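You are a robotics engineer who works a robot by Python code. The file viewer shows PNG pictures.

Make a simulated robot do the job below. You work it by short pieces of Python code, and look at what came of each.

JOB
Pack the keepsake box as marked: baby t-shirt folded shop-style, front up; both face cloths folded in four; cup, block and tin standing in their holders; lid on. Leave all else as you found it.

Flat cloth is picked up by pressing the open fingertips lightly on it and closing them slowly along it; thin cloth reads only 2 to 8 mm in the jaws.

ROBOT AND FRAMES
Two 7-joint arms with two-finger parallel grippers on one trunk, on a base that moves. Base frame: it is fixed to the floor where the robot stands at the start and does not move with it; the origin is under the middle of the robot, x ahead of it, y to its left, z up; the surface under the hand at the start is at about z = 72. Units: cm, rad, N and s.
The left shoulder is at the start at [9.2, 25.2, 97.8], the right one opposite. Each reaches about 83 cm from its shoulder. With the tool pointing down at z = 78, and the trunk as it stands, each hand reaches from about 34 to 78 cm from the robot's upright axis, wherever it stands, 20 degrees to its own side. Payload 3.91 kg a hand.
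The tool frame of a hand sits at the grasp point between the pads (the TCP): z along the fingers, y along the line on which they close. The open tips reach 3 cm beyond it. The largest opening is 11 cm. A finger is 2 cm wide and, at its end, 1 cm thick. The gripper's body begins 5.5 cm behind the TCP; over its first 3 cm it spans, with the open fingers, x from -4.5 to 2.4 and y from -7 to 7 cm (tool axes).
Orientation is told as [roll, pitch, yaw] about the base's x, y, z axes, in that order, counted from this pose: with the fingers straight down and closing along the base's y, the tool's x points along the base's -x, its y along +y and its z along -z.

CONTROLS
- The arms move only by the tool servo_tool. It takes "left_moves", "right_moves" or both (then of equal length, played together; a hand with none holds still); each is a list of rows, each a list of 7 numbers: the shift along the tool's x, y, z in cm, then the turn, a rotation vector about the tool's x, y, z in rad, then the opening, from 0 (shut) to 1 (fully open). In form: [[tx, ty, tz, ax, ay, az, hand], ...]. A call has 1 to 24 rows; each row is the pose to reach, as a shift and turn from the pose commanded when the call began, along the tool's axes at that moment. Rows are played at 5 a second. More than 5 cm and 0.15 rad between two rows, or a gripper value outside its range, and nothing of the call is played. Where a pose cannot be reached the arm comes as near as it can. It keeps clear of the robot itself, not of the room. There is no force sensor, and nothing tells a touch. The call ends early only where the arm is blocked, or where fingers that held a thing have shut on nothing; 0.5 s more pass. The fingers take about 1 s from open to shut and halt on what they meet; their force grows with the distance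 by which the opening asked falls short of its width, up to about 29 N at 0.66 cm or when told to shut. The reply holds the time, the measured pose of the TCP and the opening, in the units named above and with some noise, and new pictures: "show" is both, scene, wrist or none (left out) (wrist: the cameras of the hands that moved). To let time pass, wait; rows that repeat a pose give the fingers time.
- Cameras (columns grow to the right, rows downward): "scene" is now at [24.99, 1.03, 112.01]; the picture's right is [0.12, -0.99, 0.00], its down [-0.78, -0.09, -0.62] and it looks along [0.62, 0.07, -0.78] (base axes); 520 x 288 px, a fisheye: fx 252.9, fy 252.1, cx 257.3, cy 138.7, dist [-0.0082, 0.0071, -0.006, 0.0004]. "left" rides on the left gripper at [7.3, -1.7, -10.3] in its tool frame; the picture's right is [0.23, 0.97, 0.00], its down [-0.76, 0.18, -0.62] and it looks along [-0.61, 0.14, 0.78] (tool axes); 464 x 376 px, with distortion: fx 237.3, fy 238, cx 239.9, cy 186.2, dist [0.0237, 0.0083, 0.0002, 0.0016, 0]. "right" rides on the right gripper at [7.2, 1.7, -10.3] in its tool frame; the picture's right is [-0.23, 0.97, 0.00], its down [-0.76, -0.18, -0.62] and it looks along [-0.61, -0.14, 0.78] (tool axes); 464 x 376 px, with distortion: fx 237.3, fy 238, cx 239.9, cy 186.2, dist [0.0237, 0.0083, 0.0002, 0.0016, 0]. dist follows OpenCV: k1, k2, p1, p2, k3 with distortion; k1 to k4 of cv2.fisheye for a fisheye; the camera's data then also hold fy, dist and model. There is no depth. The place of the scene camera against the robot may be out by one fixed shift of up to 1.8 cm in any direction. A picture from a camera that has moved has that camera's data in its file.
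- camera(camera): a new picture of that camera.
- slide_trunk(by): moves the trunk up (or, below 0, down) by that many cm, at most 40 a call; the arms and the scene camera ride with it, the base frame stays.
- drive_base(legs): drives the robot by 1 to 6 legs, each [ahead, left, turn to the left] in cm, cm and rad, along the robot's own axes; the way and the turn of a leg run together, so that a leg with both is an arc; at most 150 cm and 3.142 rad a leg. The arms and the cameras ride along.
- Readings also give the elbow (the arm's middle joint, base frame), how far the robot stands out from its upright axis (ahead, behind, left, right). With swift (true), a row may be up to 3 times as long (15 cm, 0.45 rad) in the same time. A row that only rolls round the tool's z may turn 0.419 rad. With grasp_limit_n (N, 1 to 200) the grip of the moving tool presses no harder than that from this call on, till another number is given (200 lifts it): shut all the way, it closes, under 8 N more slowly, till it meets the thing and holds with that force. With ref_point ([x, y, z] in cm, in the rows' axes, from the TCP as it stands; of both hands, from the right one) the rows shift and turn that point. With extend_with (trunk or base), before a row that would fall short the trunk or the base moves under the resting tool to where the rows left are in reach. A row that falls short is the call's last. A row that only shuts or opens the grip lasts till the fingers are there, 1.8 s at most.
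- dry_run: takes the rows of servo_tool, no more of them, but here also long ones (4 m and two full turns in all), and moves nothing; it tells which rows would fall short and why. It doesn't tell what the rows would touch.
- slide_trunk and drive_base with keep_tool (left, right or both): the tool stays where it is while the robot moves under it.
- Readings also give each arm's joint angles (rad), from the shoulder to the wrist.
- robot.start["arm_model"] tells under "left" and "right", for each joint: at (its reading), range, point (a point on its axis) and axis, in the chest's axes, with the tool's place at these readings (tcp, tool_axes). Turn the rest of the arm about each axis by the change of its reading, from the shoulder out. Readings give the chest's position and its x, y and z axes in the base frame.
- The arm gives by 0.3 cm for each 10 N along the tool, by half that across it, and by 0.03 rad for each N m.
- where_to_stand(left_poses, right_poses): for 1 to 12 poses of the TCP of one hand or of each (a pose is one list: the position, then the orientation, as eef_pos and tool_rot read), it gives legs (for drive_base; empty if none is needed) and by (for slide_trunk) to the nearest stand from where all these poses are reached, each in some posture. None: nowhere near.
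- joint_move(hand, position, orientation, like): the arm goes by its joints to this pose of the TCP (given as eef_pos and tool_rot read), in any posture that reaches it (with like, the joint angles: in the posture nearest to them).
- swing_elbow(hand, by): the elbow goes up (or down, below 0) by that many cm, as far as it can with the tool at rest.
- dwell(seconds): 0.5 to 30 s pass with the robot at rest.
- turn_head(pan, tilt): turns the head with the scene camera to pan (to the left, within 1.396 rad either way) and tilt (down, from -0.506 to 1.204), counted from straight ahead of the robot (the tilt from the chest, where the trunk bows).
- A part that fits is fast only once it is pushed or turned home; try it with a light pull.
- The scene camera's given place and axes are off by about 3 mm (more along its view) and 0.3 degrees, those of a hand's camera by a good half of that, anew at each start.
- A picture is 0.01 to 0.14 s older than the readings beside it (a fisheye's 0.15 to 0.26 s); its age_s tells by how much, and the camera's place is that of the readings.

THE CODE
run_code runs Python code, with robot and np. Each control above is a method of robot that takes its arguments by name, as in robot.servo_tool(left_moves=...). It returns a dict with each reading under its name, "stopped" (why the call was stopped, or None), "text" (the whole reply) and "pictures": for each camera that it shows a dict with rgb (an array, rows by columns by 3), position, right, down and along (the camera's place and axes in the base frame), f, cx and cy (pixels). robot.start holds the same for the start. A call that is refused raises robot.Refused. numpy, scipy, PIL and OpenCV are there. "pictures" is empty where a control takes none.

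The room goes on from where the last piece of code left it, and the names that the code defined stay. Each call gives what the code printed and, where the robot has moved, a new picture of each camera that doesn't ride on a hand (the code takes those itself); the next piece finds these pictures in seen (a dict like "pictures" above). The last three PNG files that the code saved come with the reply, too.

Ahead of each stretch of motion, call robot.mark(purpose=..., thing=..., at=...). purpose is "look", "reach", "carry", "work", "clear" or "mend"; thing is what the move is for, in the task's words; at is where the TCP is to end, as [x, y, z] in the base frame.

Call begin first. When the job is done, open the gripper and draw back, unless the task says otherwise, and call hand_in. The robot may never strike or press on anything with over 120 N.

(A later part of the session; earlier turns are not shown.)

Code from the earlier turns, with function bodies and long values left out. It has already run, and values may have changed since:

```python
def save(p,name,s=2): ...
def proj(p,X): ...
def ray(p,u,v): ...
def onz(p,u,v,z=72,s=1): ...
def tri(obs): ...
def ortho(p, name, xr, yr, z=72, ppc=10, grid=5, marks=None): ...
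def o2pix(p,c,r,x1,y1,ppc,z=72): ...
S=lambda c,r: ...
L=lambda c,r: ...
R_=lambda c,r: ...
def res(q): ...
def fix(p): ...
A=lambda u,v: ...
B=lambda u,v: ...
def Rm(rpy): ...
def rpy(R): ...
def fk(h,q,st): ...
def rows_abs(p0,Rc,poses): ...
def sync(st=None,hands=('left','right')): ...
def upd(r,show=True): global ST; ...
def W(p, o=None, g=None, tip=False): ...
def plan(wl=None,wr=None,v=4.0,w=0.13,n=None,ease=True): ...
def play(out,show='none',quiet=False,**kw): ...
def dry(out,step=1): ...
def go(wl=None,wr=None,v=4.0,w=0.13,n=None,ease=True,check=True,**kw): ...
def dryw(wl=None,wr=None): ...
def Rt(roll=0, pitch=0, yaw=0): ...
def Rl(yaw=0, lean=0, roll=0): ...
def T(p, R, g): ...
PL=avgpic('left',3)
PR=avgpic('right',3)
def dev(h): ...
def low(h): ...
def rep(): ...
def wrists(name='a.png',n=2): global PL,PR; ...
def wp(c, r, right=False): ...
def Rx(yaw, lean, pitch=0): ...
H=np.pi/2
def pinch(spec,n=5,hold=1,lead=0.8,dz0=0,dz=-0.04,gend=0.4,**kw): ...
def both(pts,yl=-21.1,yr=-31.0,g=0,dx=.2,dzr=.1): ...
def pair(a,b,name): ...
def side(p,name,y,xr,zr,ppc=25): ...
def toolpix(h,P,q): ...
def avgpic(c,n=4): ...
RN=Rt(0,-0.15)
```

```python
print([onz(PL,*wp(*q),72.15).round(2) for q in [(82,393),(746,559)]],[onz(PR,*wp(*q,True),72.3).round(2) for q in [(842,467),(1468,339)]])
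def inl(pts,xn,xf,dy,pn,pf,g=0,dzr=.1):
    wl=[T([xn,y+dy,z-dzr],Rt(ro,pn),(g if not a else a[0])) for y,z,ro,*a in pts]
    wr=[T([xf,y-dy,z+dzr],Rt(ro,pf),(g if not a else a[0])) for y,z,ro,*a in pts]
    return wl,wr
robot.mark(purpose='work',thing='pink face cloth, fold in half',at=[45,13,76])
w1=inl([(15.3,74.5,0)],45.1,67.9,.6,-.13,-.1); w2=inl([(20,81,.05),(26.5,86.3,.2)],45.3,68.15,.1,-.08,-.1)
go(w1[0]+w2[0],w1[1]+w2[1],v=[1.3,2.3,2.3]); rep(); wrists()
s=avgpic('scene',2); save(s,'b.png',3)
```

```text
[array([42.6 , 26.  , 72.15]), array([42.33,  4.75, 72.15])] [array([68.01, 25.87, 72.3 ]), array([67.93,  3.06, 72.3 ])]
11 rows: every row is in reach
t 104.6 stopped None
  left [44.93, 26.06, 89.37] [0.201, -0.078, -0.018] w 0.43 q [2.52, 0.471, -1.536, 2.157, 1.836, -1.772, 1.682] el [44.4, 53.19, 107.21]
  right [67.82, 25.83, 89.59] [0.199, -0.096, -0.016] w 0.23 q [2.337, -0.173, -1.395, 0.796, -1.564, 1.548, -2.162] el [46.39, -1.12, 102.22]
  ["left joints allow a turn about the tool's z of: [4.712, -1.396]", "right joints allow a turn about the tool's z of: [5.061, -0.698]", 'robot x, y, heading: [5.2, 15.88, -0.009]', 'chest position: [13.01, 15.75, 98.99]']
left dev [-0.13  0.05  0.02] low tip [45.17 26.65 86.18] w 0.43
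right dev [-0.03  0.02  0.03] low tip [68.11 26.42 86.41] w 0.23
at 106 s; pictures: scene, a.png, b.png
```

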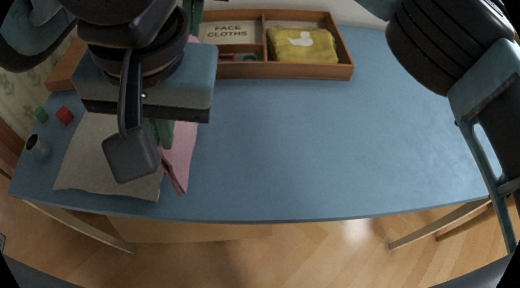

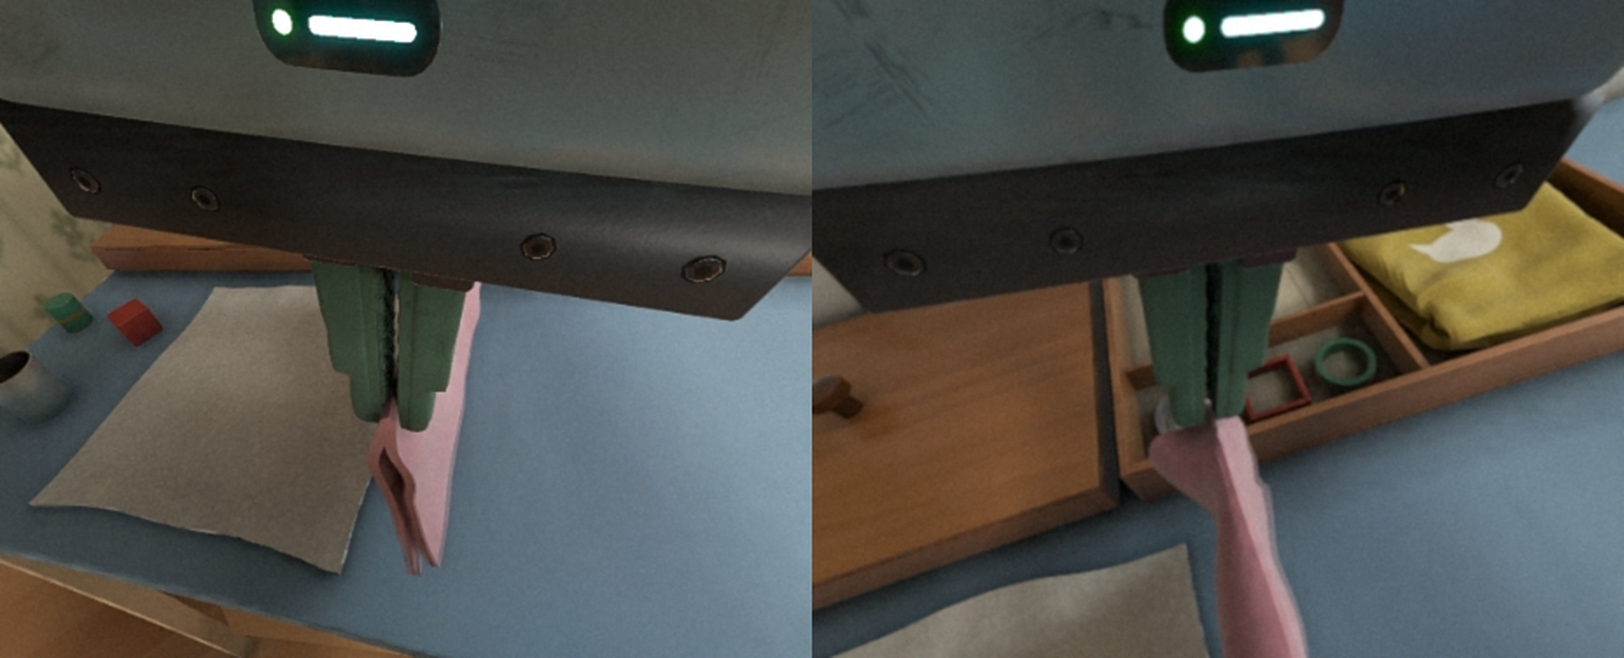

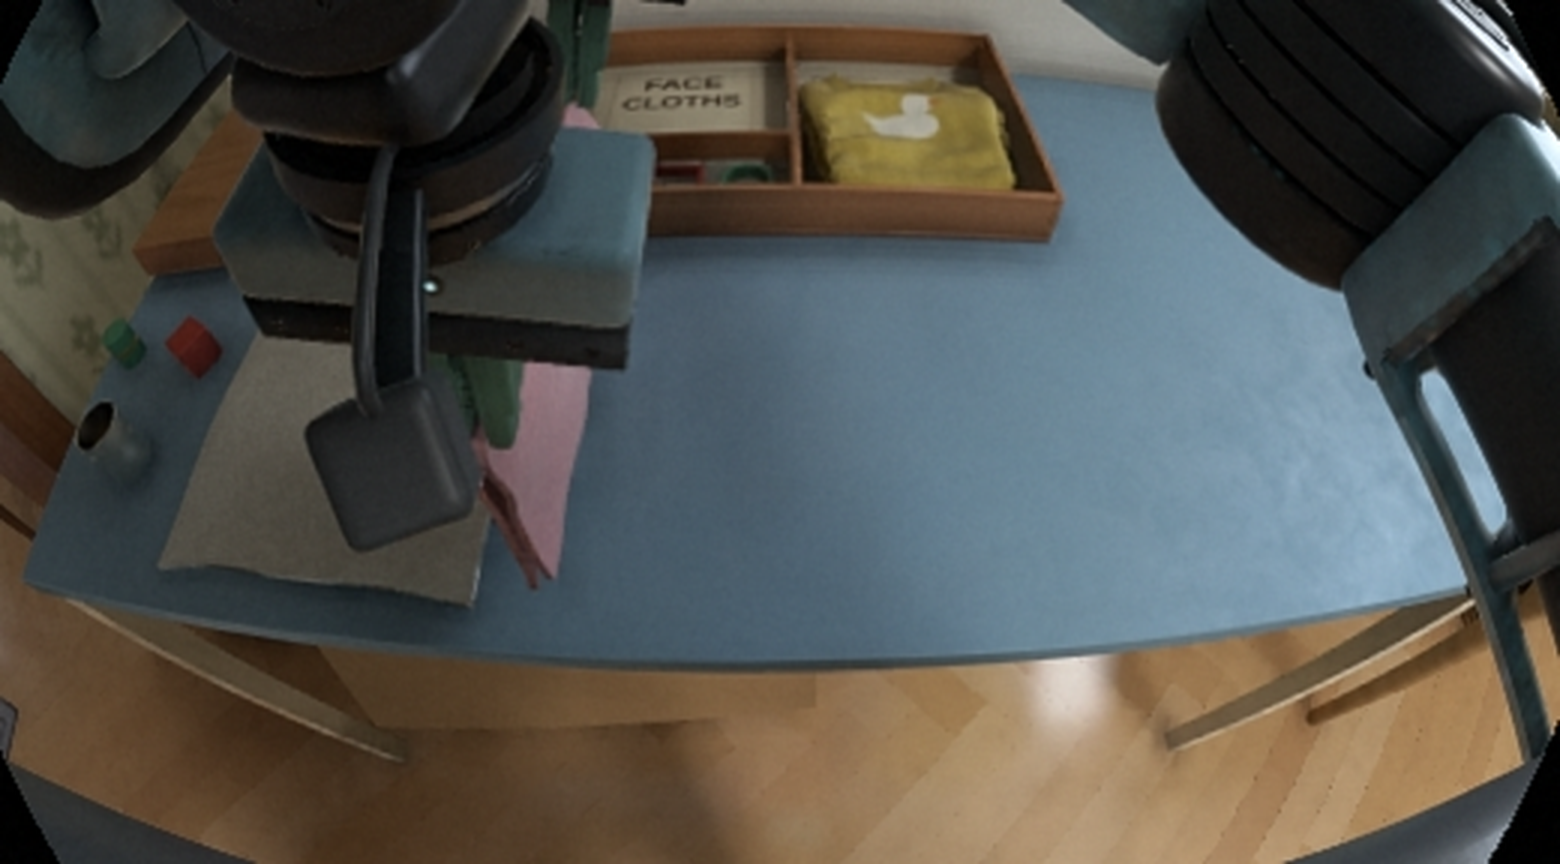

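```python
wl,wr=inl([(25.6,83.3,.3),(22,81,.42),(17,77,.52),(13.2,73.0,.56)],45.3,68.15,.4,-.08,-.1,dzr=.15)
go(wl,wr,v=1.9,w=.08); rep(); wrists()
s=avgpic('scene',2); ortho(s,'o1.png',(40,73),(2,34),72.4,28,2);
```

```text
12 rows: every row is in reach
t 109.1 stopped None
  left [44.9, 12.03, 75.85] [0.564, -0.066, -0.047] w 0.43 q [2.342, -0.201, -1.854, 1.611, 1.721, -1.826, 1.752] el [46.58, 31.29, 100.9]
  right [67.85, 11.26, 76.11] [0.558, -0.084, -0.051] w 0.23 q [1.962, 0.438, -1.337, 1.395, -1.548, 1.15, -2.251] el [44.89, -21.2, 90.5]
  ["left joints allow a turn about the tool's z of: [4.712, -0.175]", "right joints allow a turn about the tool's z of: [5.236, -0.698]", 'robot x, y, heading: [5.19, 15.88, -0.009]', 'chest position: [12.99, 15.75, 98.94]']
left dev [-0.16  0.02  0.03] low tip [45.14 13.62 72.77] w 0.43
right dev [-0.    0.05 -0.03] low tip [68.14 12.84 73.06] w 0.23
at 109 s; pictures: scene, a.png, o1.png
```

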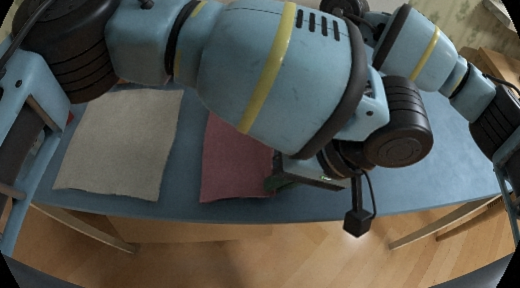

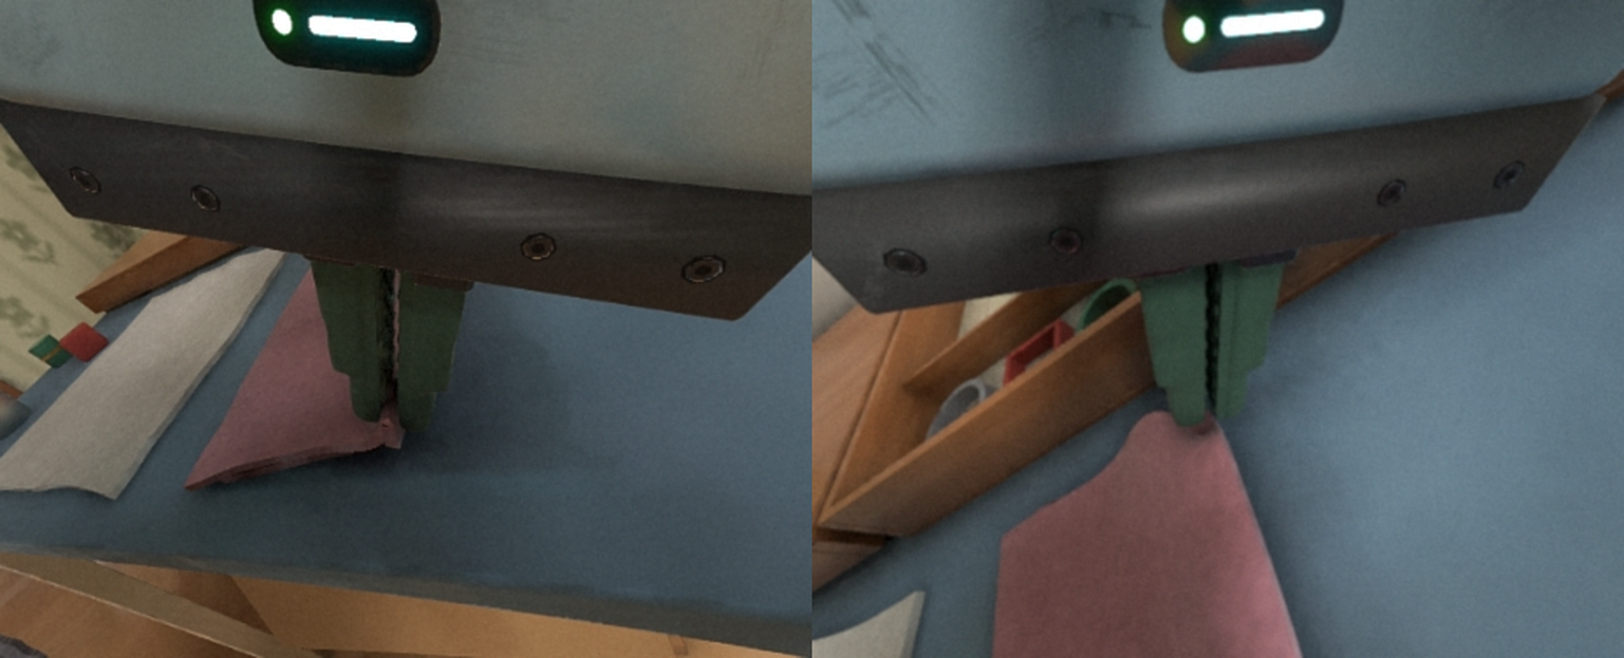

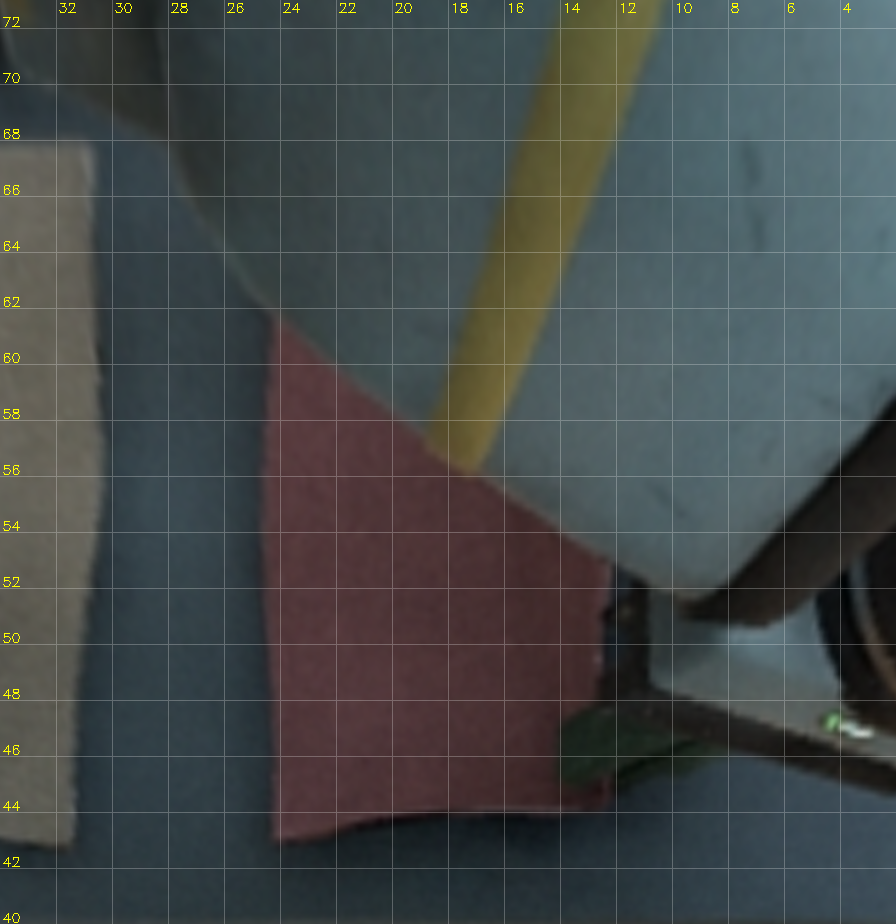

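```python
LL,LR=-.28,.36
wl,wr=inl([(13.0,72.7,.5,1.6),(10.6,72.7,.35,1.6),(10.5,77,.2,2.2)],45.3,68.15,.4,-.08,-.1,dzr=.15)
wl+=[T([52,22,81],Rl(-H/2,-.15),3),T([67.3,22.3,78.5],Rx(-H,LL,.06),3.2)]
wr+=[T([66,9,81],Rl(-H/2,.15),3),T([67.6,13.7,78.5],Rx(-H,LR,.06),3.2)]
f=both([(67.4,72,.06),(56,82,-.1),(47,73.3,-.35),(44,73.3,-.2)],yl=22.3,yr=13.7)
dryw(wl+f[0],wr+f[1])
robot.mark(purpose='clear',thing='pink face cloth',at=[45,10,80])
go(wl[:3],wr[:3],v=[.4,1.2,2.5],w=.1,quiet=True)
robot.mark(purpose='reach',thing='pink face cloth, far end',at=[67.5,13,81.8])
go(wl[3:],wr[3:],v=4.3,w=.145); rep(); wrists(n=3)
s=avgpic('scene',3); ortho(s,'o1.png',(40,73),(2,34),72.4,28,2);
ortho(PL,'t1.png',(54,73),(8,28),72.3,36,1); ortho(PR,'t2.png',(54,73),(8,28),72.5,36,1); pair('t1.png','t2.png','o2.png')
```

```text
every row is in reach
5 rows: every row is in reach
13 rows: every row is in reach
t 114.3 stopped None
  left [67.43, 23.12, 81.79] [-0.061, -0.283, -1.55] w 3.28 q [2.199, 0.38, -1.468, 1.265, 1.749, -1.473, -0.672] el [46.89, 50.3, 97.5]
  right [67.73, 12.65, 81.83] [-0.063, 0.354, -1.593] w 3.24 q [2.145, 0.269, -1.379, 1.18, -1.436, 1.461, -0.668] el [47.2, -15.68, 95.89]
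  ["left joints allow a turn about the tool's z of: [2.269, -3.665]", "right joints allow a turn about the tool's z of: [3.665, -2.269]", 'robot x, y, heading: [5.2, 15.88, -0.009]', 'chest position: [13.01, 15.75, 98.92]']
left dev [-0.04 -0.01 -0.  ] low tip [67.26 22.28 78.5 ] w 3.28
right dev [-0.04  0.01  0.04] low tip [67.56 13.69 78.54] w 3.24
at 114 s; pictures: scene, a.png, o1.png, o2.png
```

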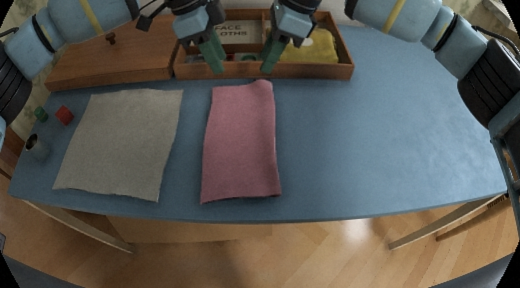

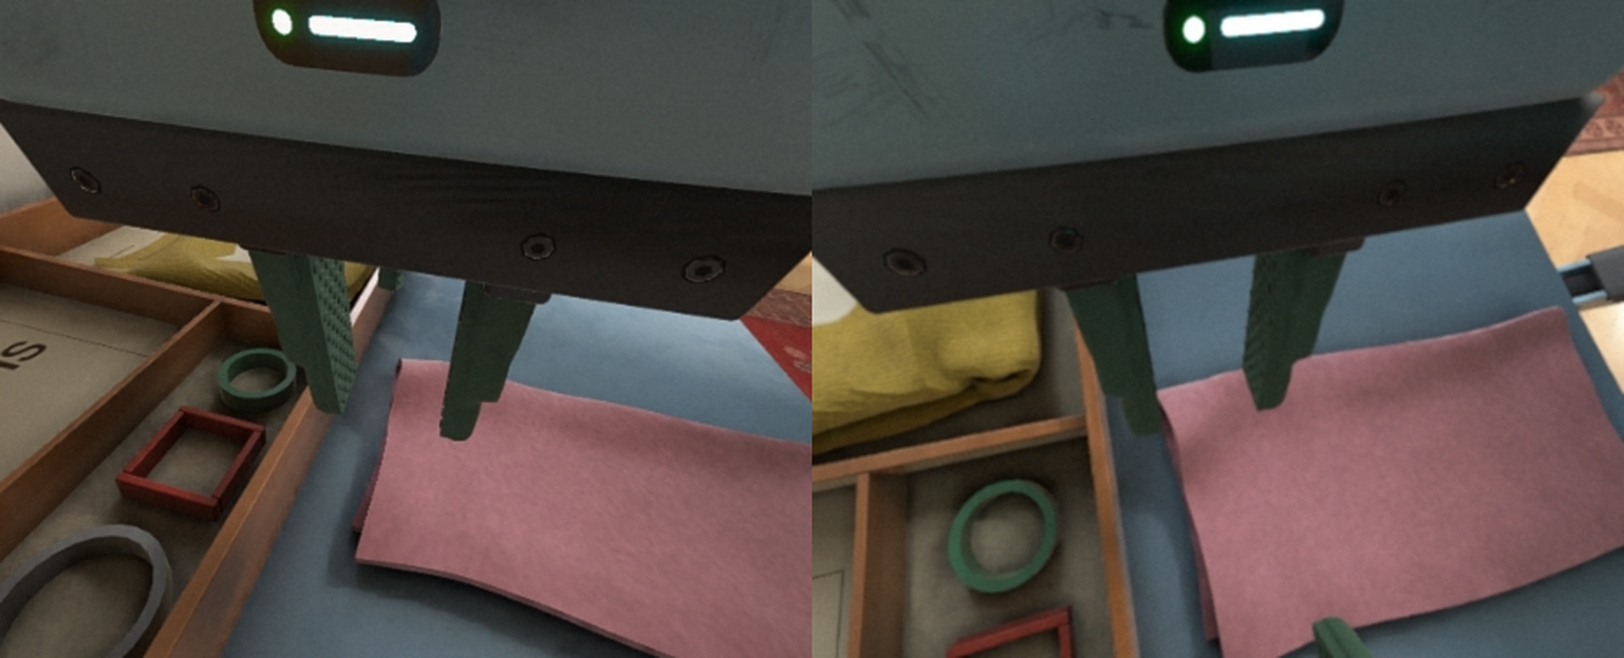

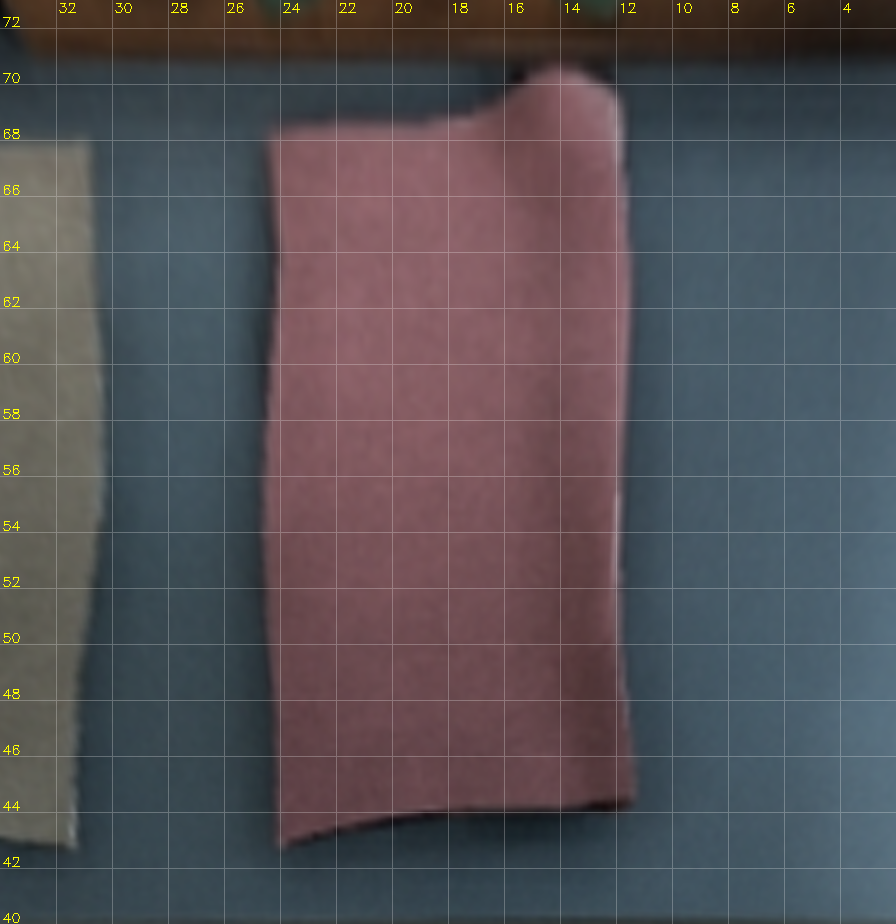

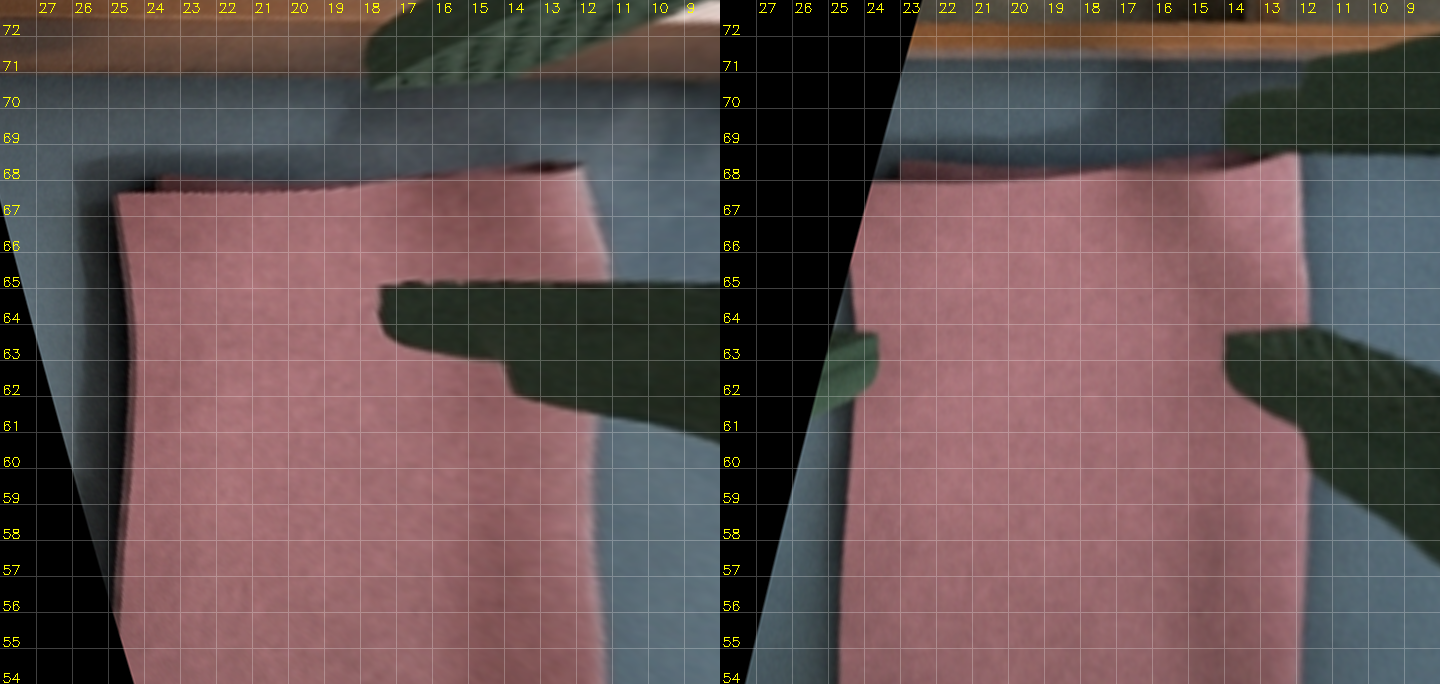

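```python
RL_=Rx(-H,LL,.1); RR_=Rx(-H,LR,.1)
go([T([66.6,22.1,77.2],RL_,3.28),T([66.8,22.1,73.4],RL_,3.28),T([66.8,22.1,71.7],RL_,3.28)],[T([67.1,13.75,77.3],RR_,3.24),T([67.3,13.75,73.5],RR_,3.24),T([67.3,13.75,71.9],RR_,3.24)],v=[2,2.5,0.9],quiet=True)
rep(); wrists()
```

```text
6 rows: every row is in reach
left dev [-0.08  0.02  0.17] low tip [66.73 22.11 71.88] w 3.31
right dev [-0.06  0.03  0.14] low tip [67.24 13.77 72.04] w 3.24
at 116 s; pictures: scene, a.png
```

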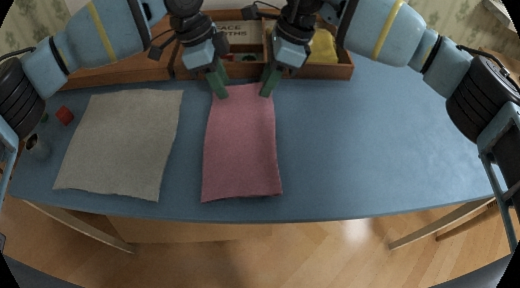

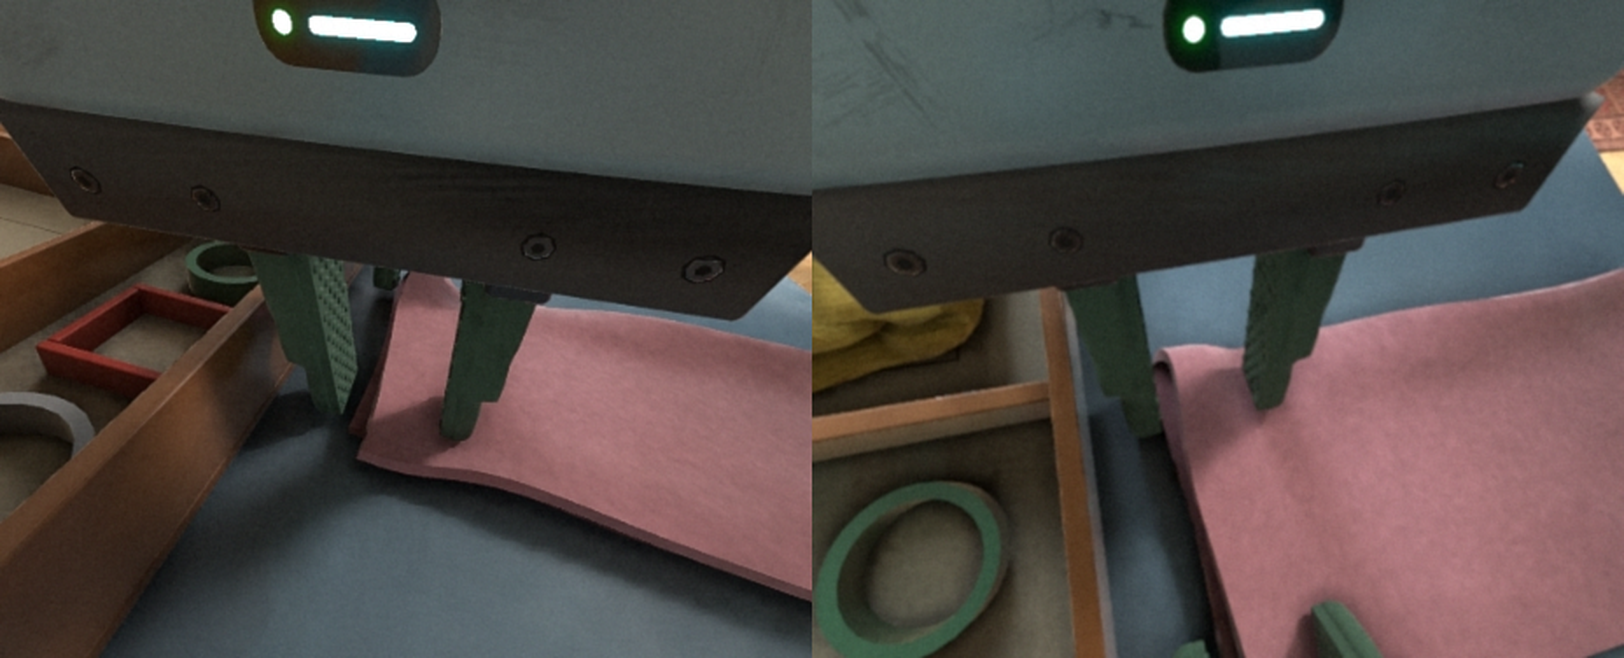

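```python
robot.mark(purpose='work',thing='pink face cloth, pinch the far edge',at=[66.2,12.7,75.2])
pinch({'left':-0.85,'right':-0.85},n=7,dz=-.05,gend=0.7); rep(); wrists()
```

```text
left dev [-0.04 -0.06  0.29] low tip [65.65 22.03 72.09] w 0.39
right dev [-0.03  0.07  0.2 ] low tip [66.21 13.83 72.16] w 1.21
at 118 s; pictures: scene, a.png
```

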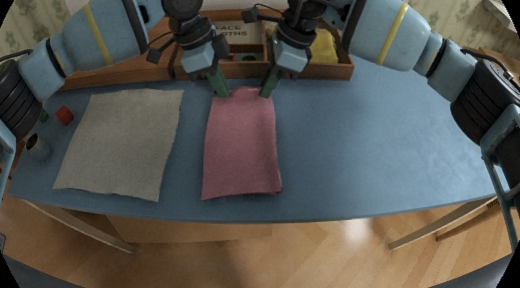

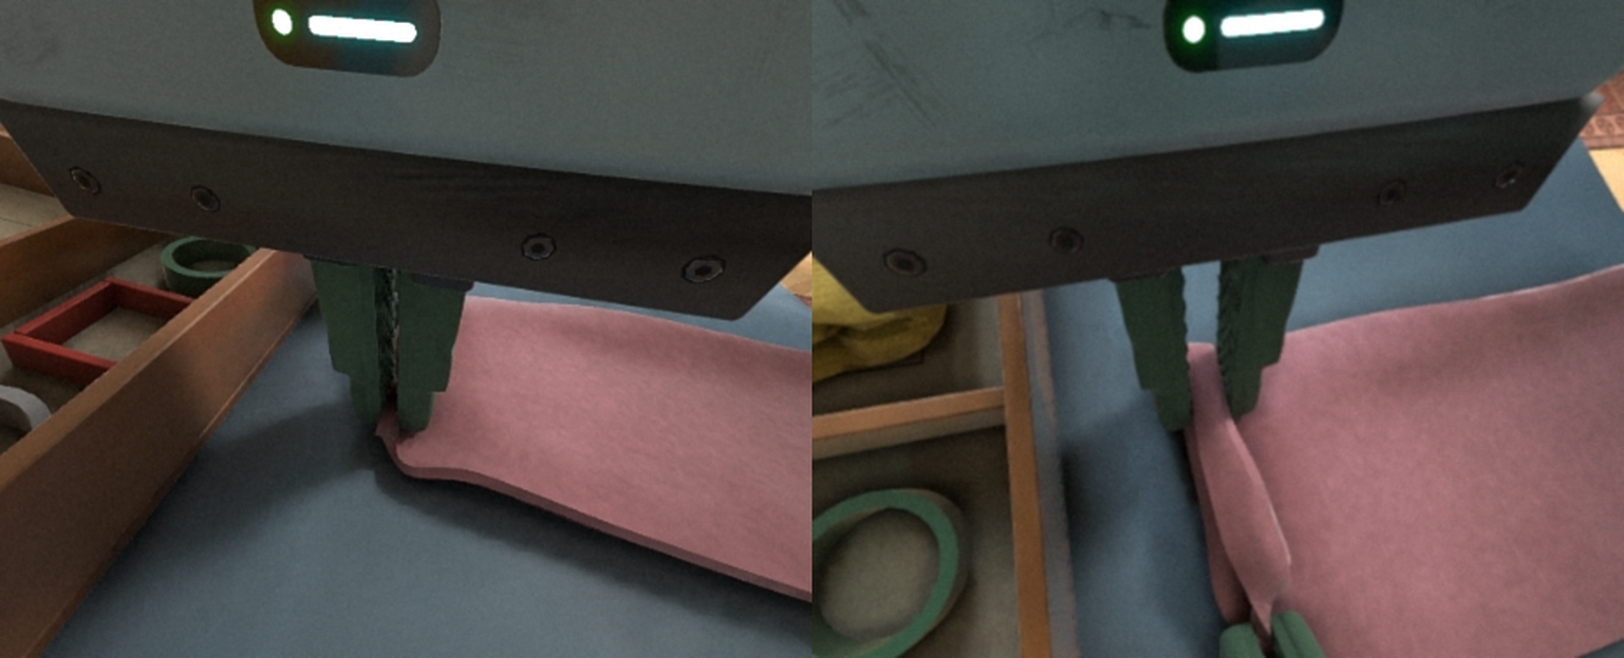

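```python
kw=dict(yl=22.1,yr=13.75,dx=.3)
robot.mark(purpose='work',thing='pink face cloth, fold in four',at=[45.5,12.7,76.3])
go(*both([(65.2,73.4,.08),(61.5,77,0),(57.5,80.5,-.1)],**kw),v=2.0); rep(); wrists()
s=avgpic('scene',2); save(s,'b.png',3)
```

```text
8 rows: every row is in reach
t 120.2 stopped None
  left [56.9, 22.91, 83.68] [0.1, -0.279, -1.599] w 0.35 q [2.239, 0.593, -1.475, 1.885, 1.607, -1.374, -0.283] el [44.21, 56.81, 98.71]
  right [57.5, 12.79, 83.79] [0.108, 0.356, -1.532] w 1.21 q [2.175, 0.483, -1.408, 1.81, -1.574, 1.349, -0.272] el [45.19, -22.5, 97.0]
  ["left joints allow a turn about the tool's z of: [2.618, -3.316]", "right joints allow a turn about the tool's z of: [3.142, -2.618]", 'robot x, y, heading: [5.2, 15.88, -0.009]', 'chest position: [13.0, 15.76, 98.95]']
left dev [-0.01 -0.02  0.07] low tip [57.18 22.08 80.45] w 0.35
right dev [-0.02  0.1  -0.02] low tip [57.78 13.84 80.51] w 1.21
at 120 s; pictures: scene, a.png, b.png
```

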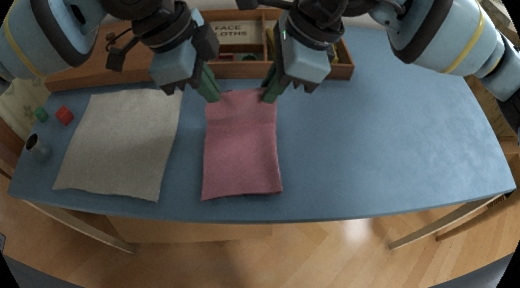

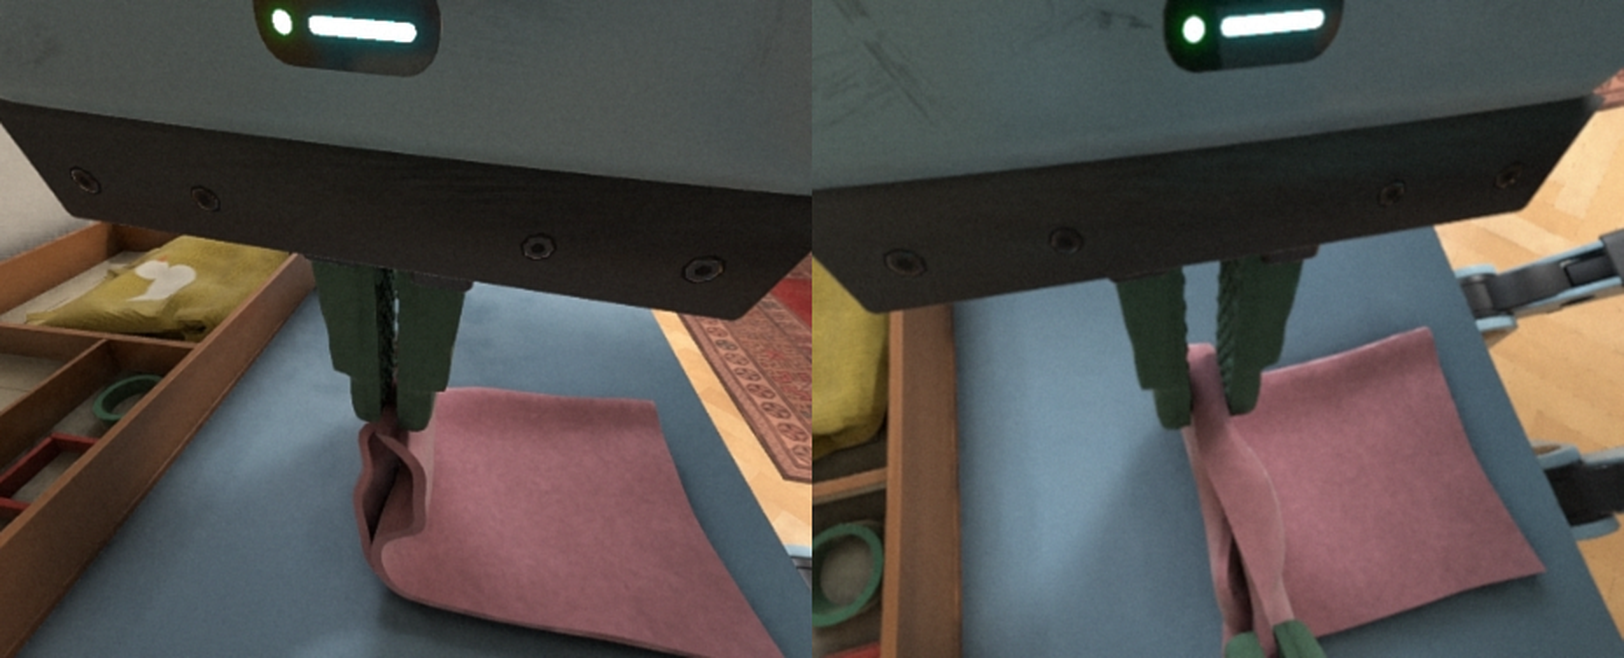

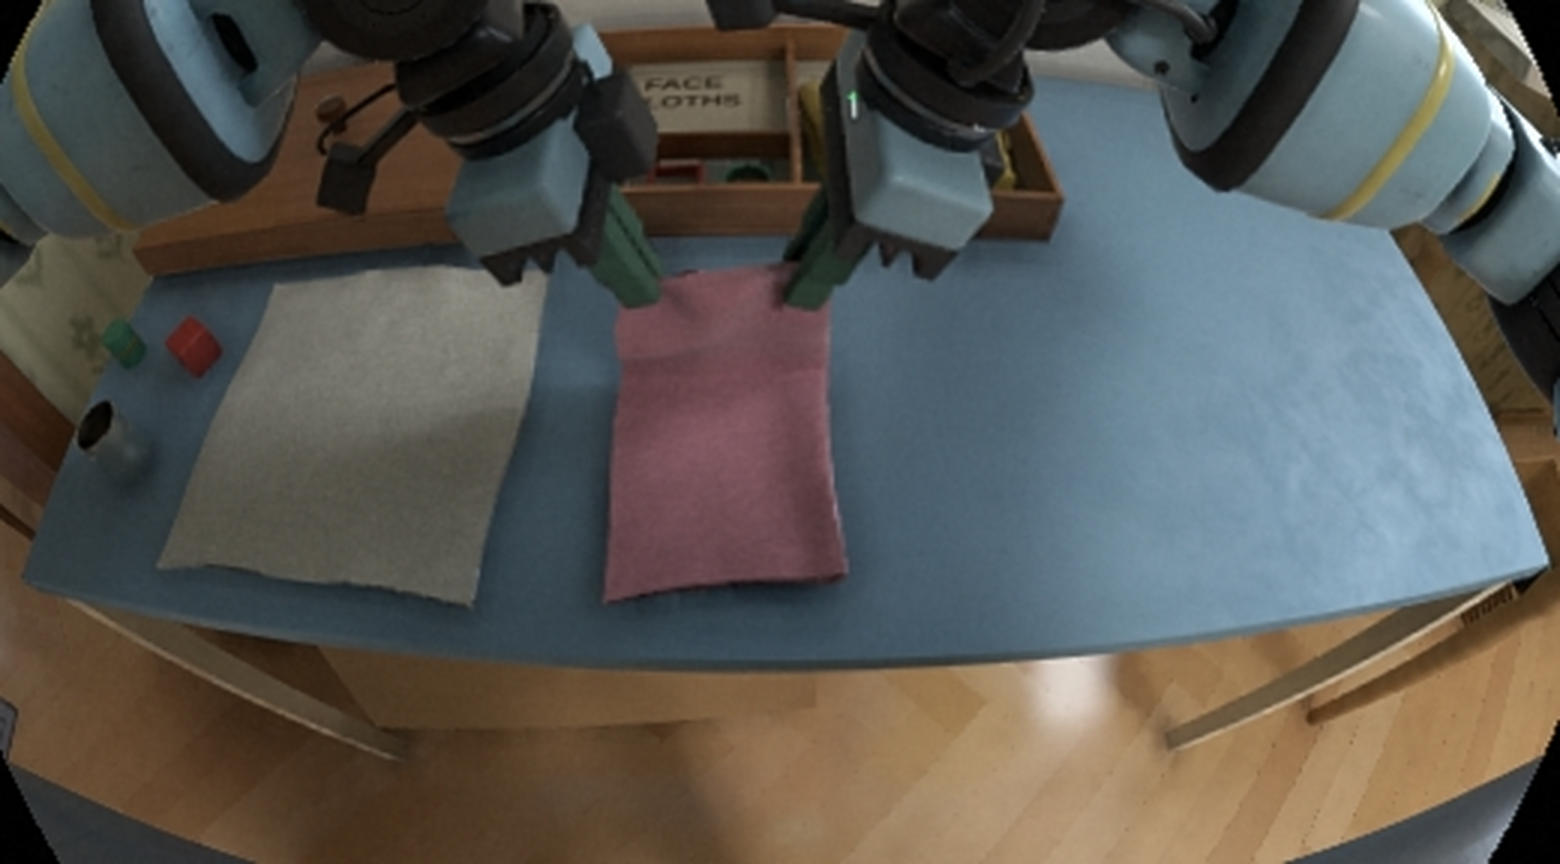

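```python
w1=both([(53.5,80.3,-.2)],yl=22.15,yr=13.6,dx=.4); w2=both([(49.3,76.9,-.32),(46.2,73.4,-.42)],yl=22.2,yr=13.4,dx=.65)
go(w1[0]+w2[0],w1[1]+w2[1],v=1.8); rep(); wrists()
ortho(PL,'t1.png',(40,60),(8,28),72.6,36,1); ortho(PR,'t2.png',(40,60),(8,28),72.8,36,1); pair('t1.png','t2.png','o2.png')
s=avgpic('scene',2); ortho(s,'o1.png',(40,62),(6,30),72.6,28,2);
```

```text
10 rows: every row is in reach
t 122.7 stopped None
  left [44.32, 22.87, 76.67] [0.438, -0.265, -1.688] w 0.35 q [2.112, 0.651, -1.662, 2.506, 0.913, -1.389, 0.29] el [43.0, 58.49, 94.6]
  right [45.64, 12.49, 76.81] [0.447, 0.335, -1.413] w 1.17 q [2.053, 0.559, -1.602, 2.403, -2.246, 1.34, 0.241] el [43.69, -24.79, 92.8]
  ["left joints allow a turn about the tool's z of: [4.014, -3.316]", "right joints allow a turn about the tool's z of: [3.491, -4.014]", 'robot x, y, heading: [5.2, 15.88, -0.009]', 'chest position: [12.98, 15.75, 98.97]']
left dev [-0.05 -0.16  0.2 ] low tip [45.5  22.01 73.43] w 0.35
right dev [-0.07  0.15  0.14] low tip [46.78 13.57 73.4 ] w 1.17
at 123 s; pictures: scene, a.png, o2.png, o1.png
```

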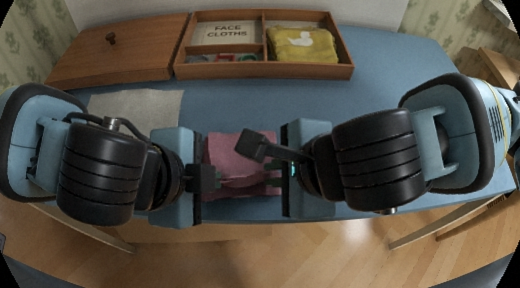

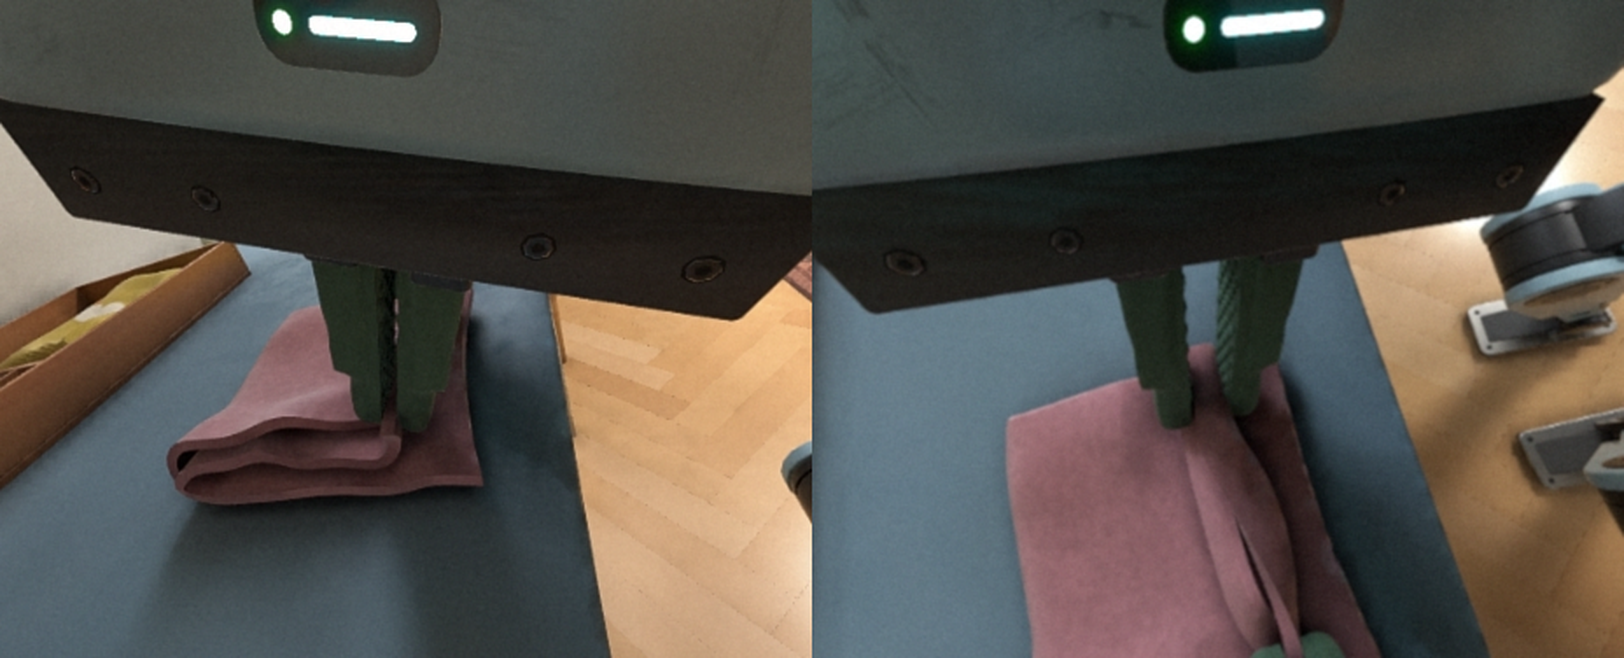

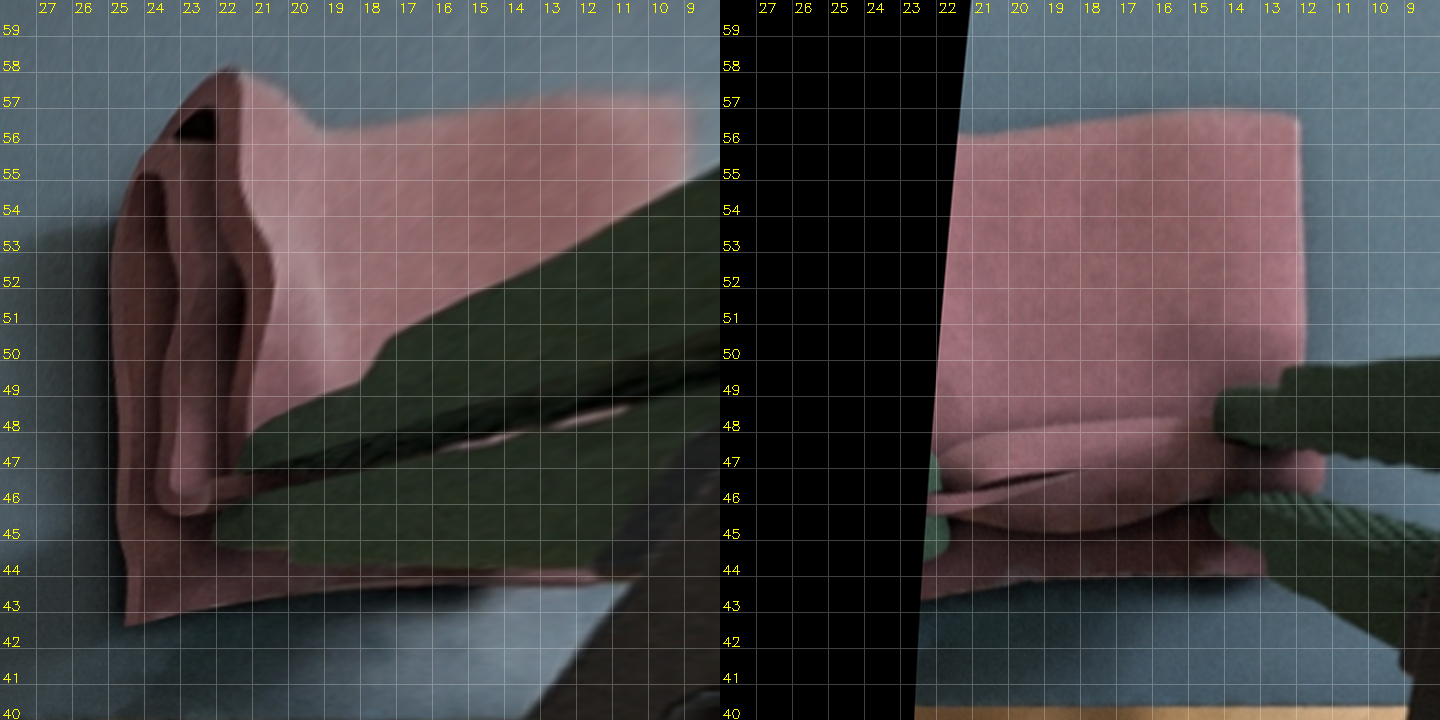

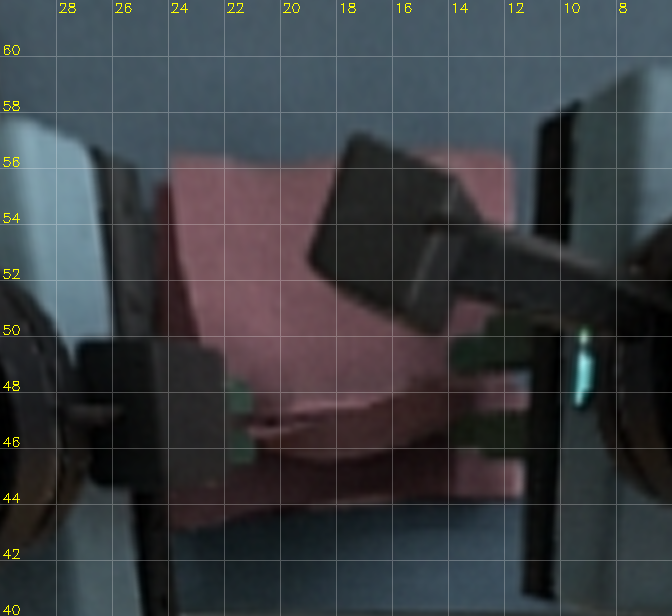

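```python
w1=both([(45.4,73.3,-.34)],yl=22.5,yr=13.6,dx=.85)
go(*w1,v=.6,w=.05,quiet=True)
robot.mark(purpose='clear',thing='pink face cloth, edge',at=[44,12.7,80])
w1=both([(45.2,73.0,-.28,2.0),(43.2,72.9,-.1,2.0),(44.5,77,0,2.6),(55,78.5,.14,3.2)],yl=22.4,yr=13.7,dx=.5)
go(*w1,v=[.3,1.0,2.5,3.5],w=.1); rep(); wrists(n=3)
ortho(PL,'t1.png',(40,60),(8,28),72.8,36,1); ortho(PR,'t2.png',(40,60),(8,28),73,36,1); pair('t1.png','t2.png','o2.png')
s=avgpic('scene',3); ortho(s,'o1.png',(40,62),(6,30),72.8,28,2);
```

```text
3 rows: every row is in reach
9 rows: every row is in reach
t 126.0 stopped None
  left [54.84, 23.19, 81.91] [-0.15, -0.276, -1.532] w 3.08 q [2.197, 0.574, -1.482, 1.799, 1.801, -1.435, -0.328] el [44.49, 56.3, 97.48]
  right [55.86, 12.61, 82.04] [-0.152, 0.354, -1.625] w 3.12 q [2.126, 0.457, -1.398, 1.707, -1.386, 1.419, -0.314] el [45.39, -21.7, 95.51]
  ["left joints allow a turn about the tool's z of: [2.618, -3.84]", "right joints allow a turn about the tool's z of: [4.014, -2.618]", 'robot x, y, heading: [5.19, 15.88, -0.009]', 'chest position: [12.99, 15.75, 98.95]']
left dev [-0.06 -0.04  0.06] low tip [54.42 22.36 78.46] w 3.08
right dev [-0.03 -0.03 -0.01] low tip [55.46 13.66 78.59] w 3.12
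at 126 s; pictures: scene, a.png, o2.png, o1.png
```

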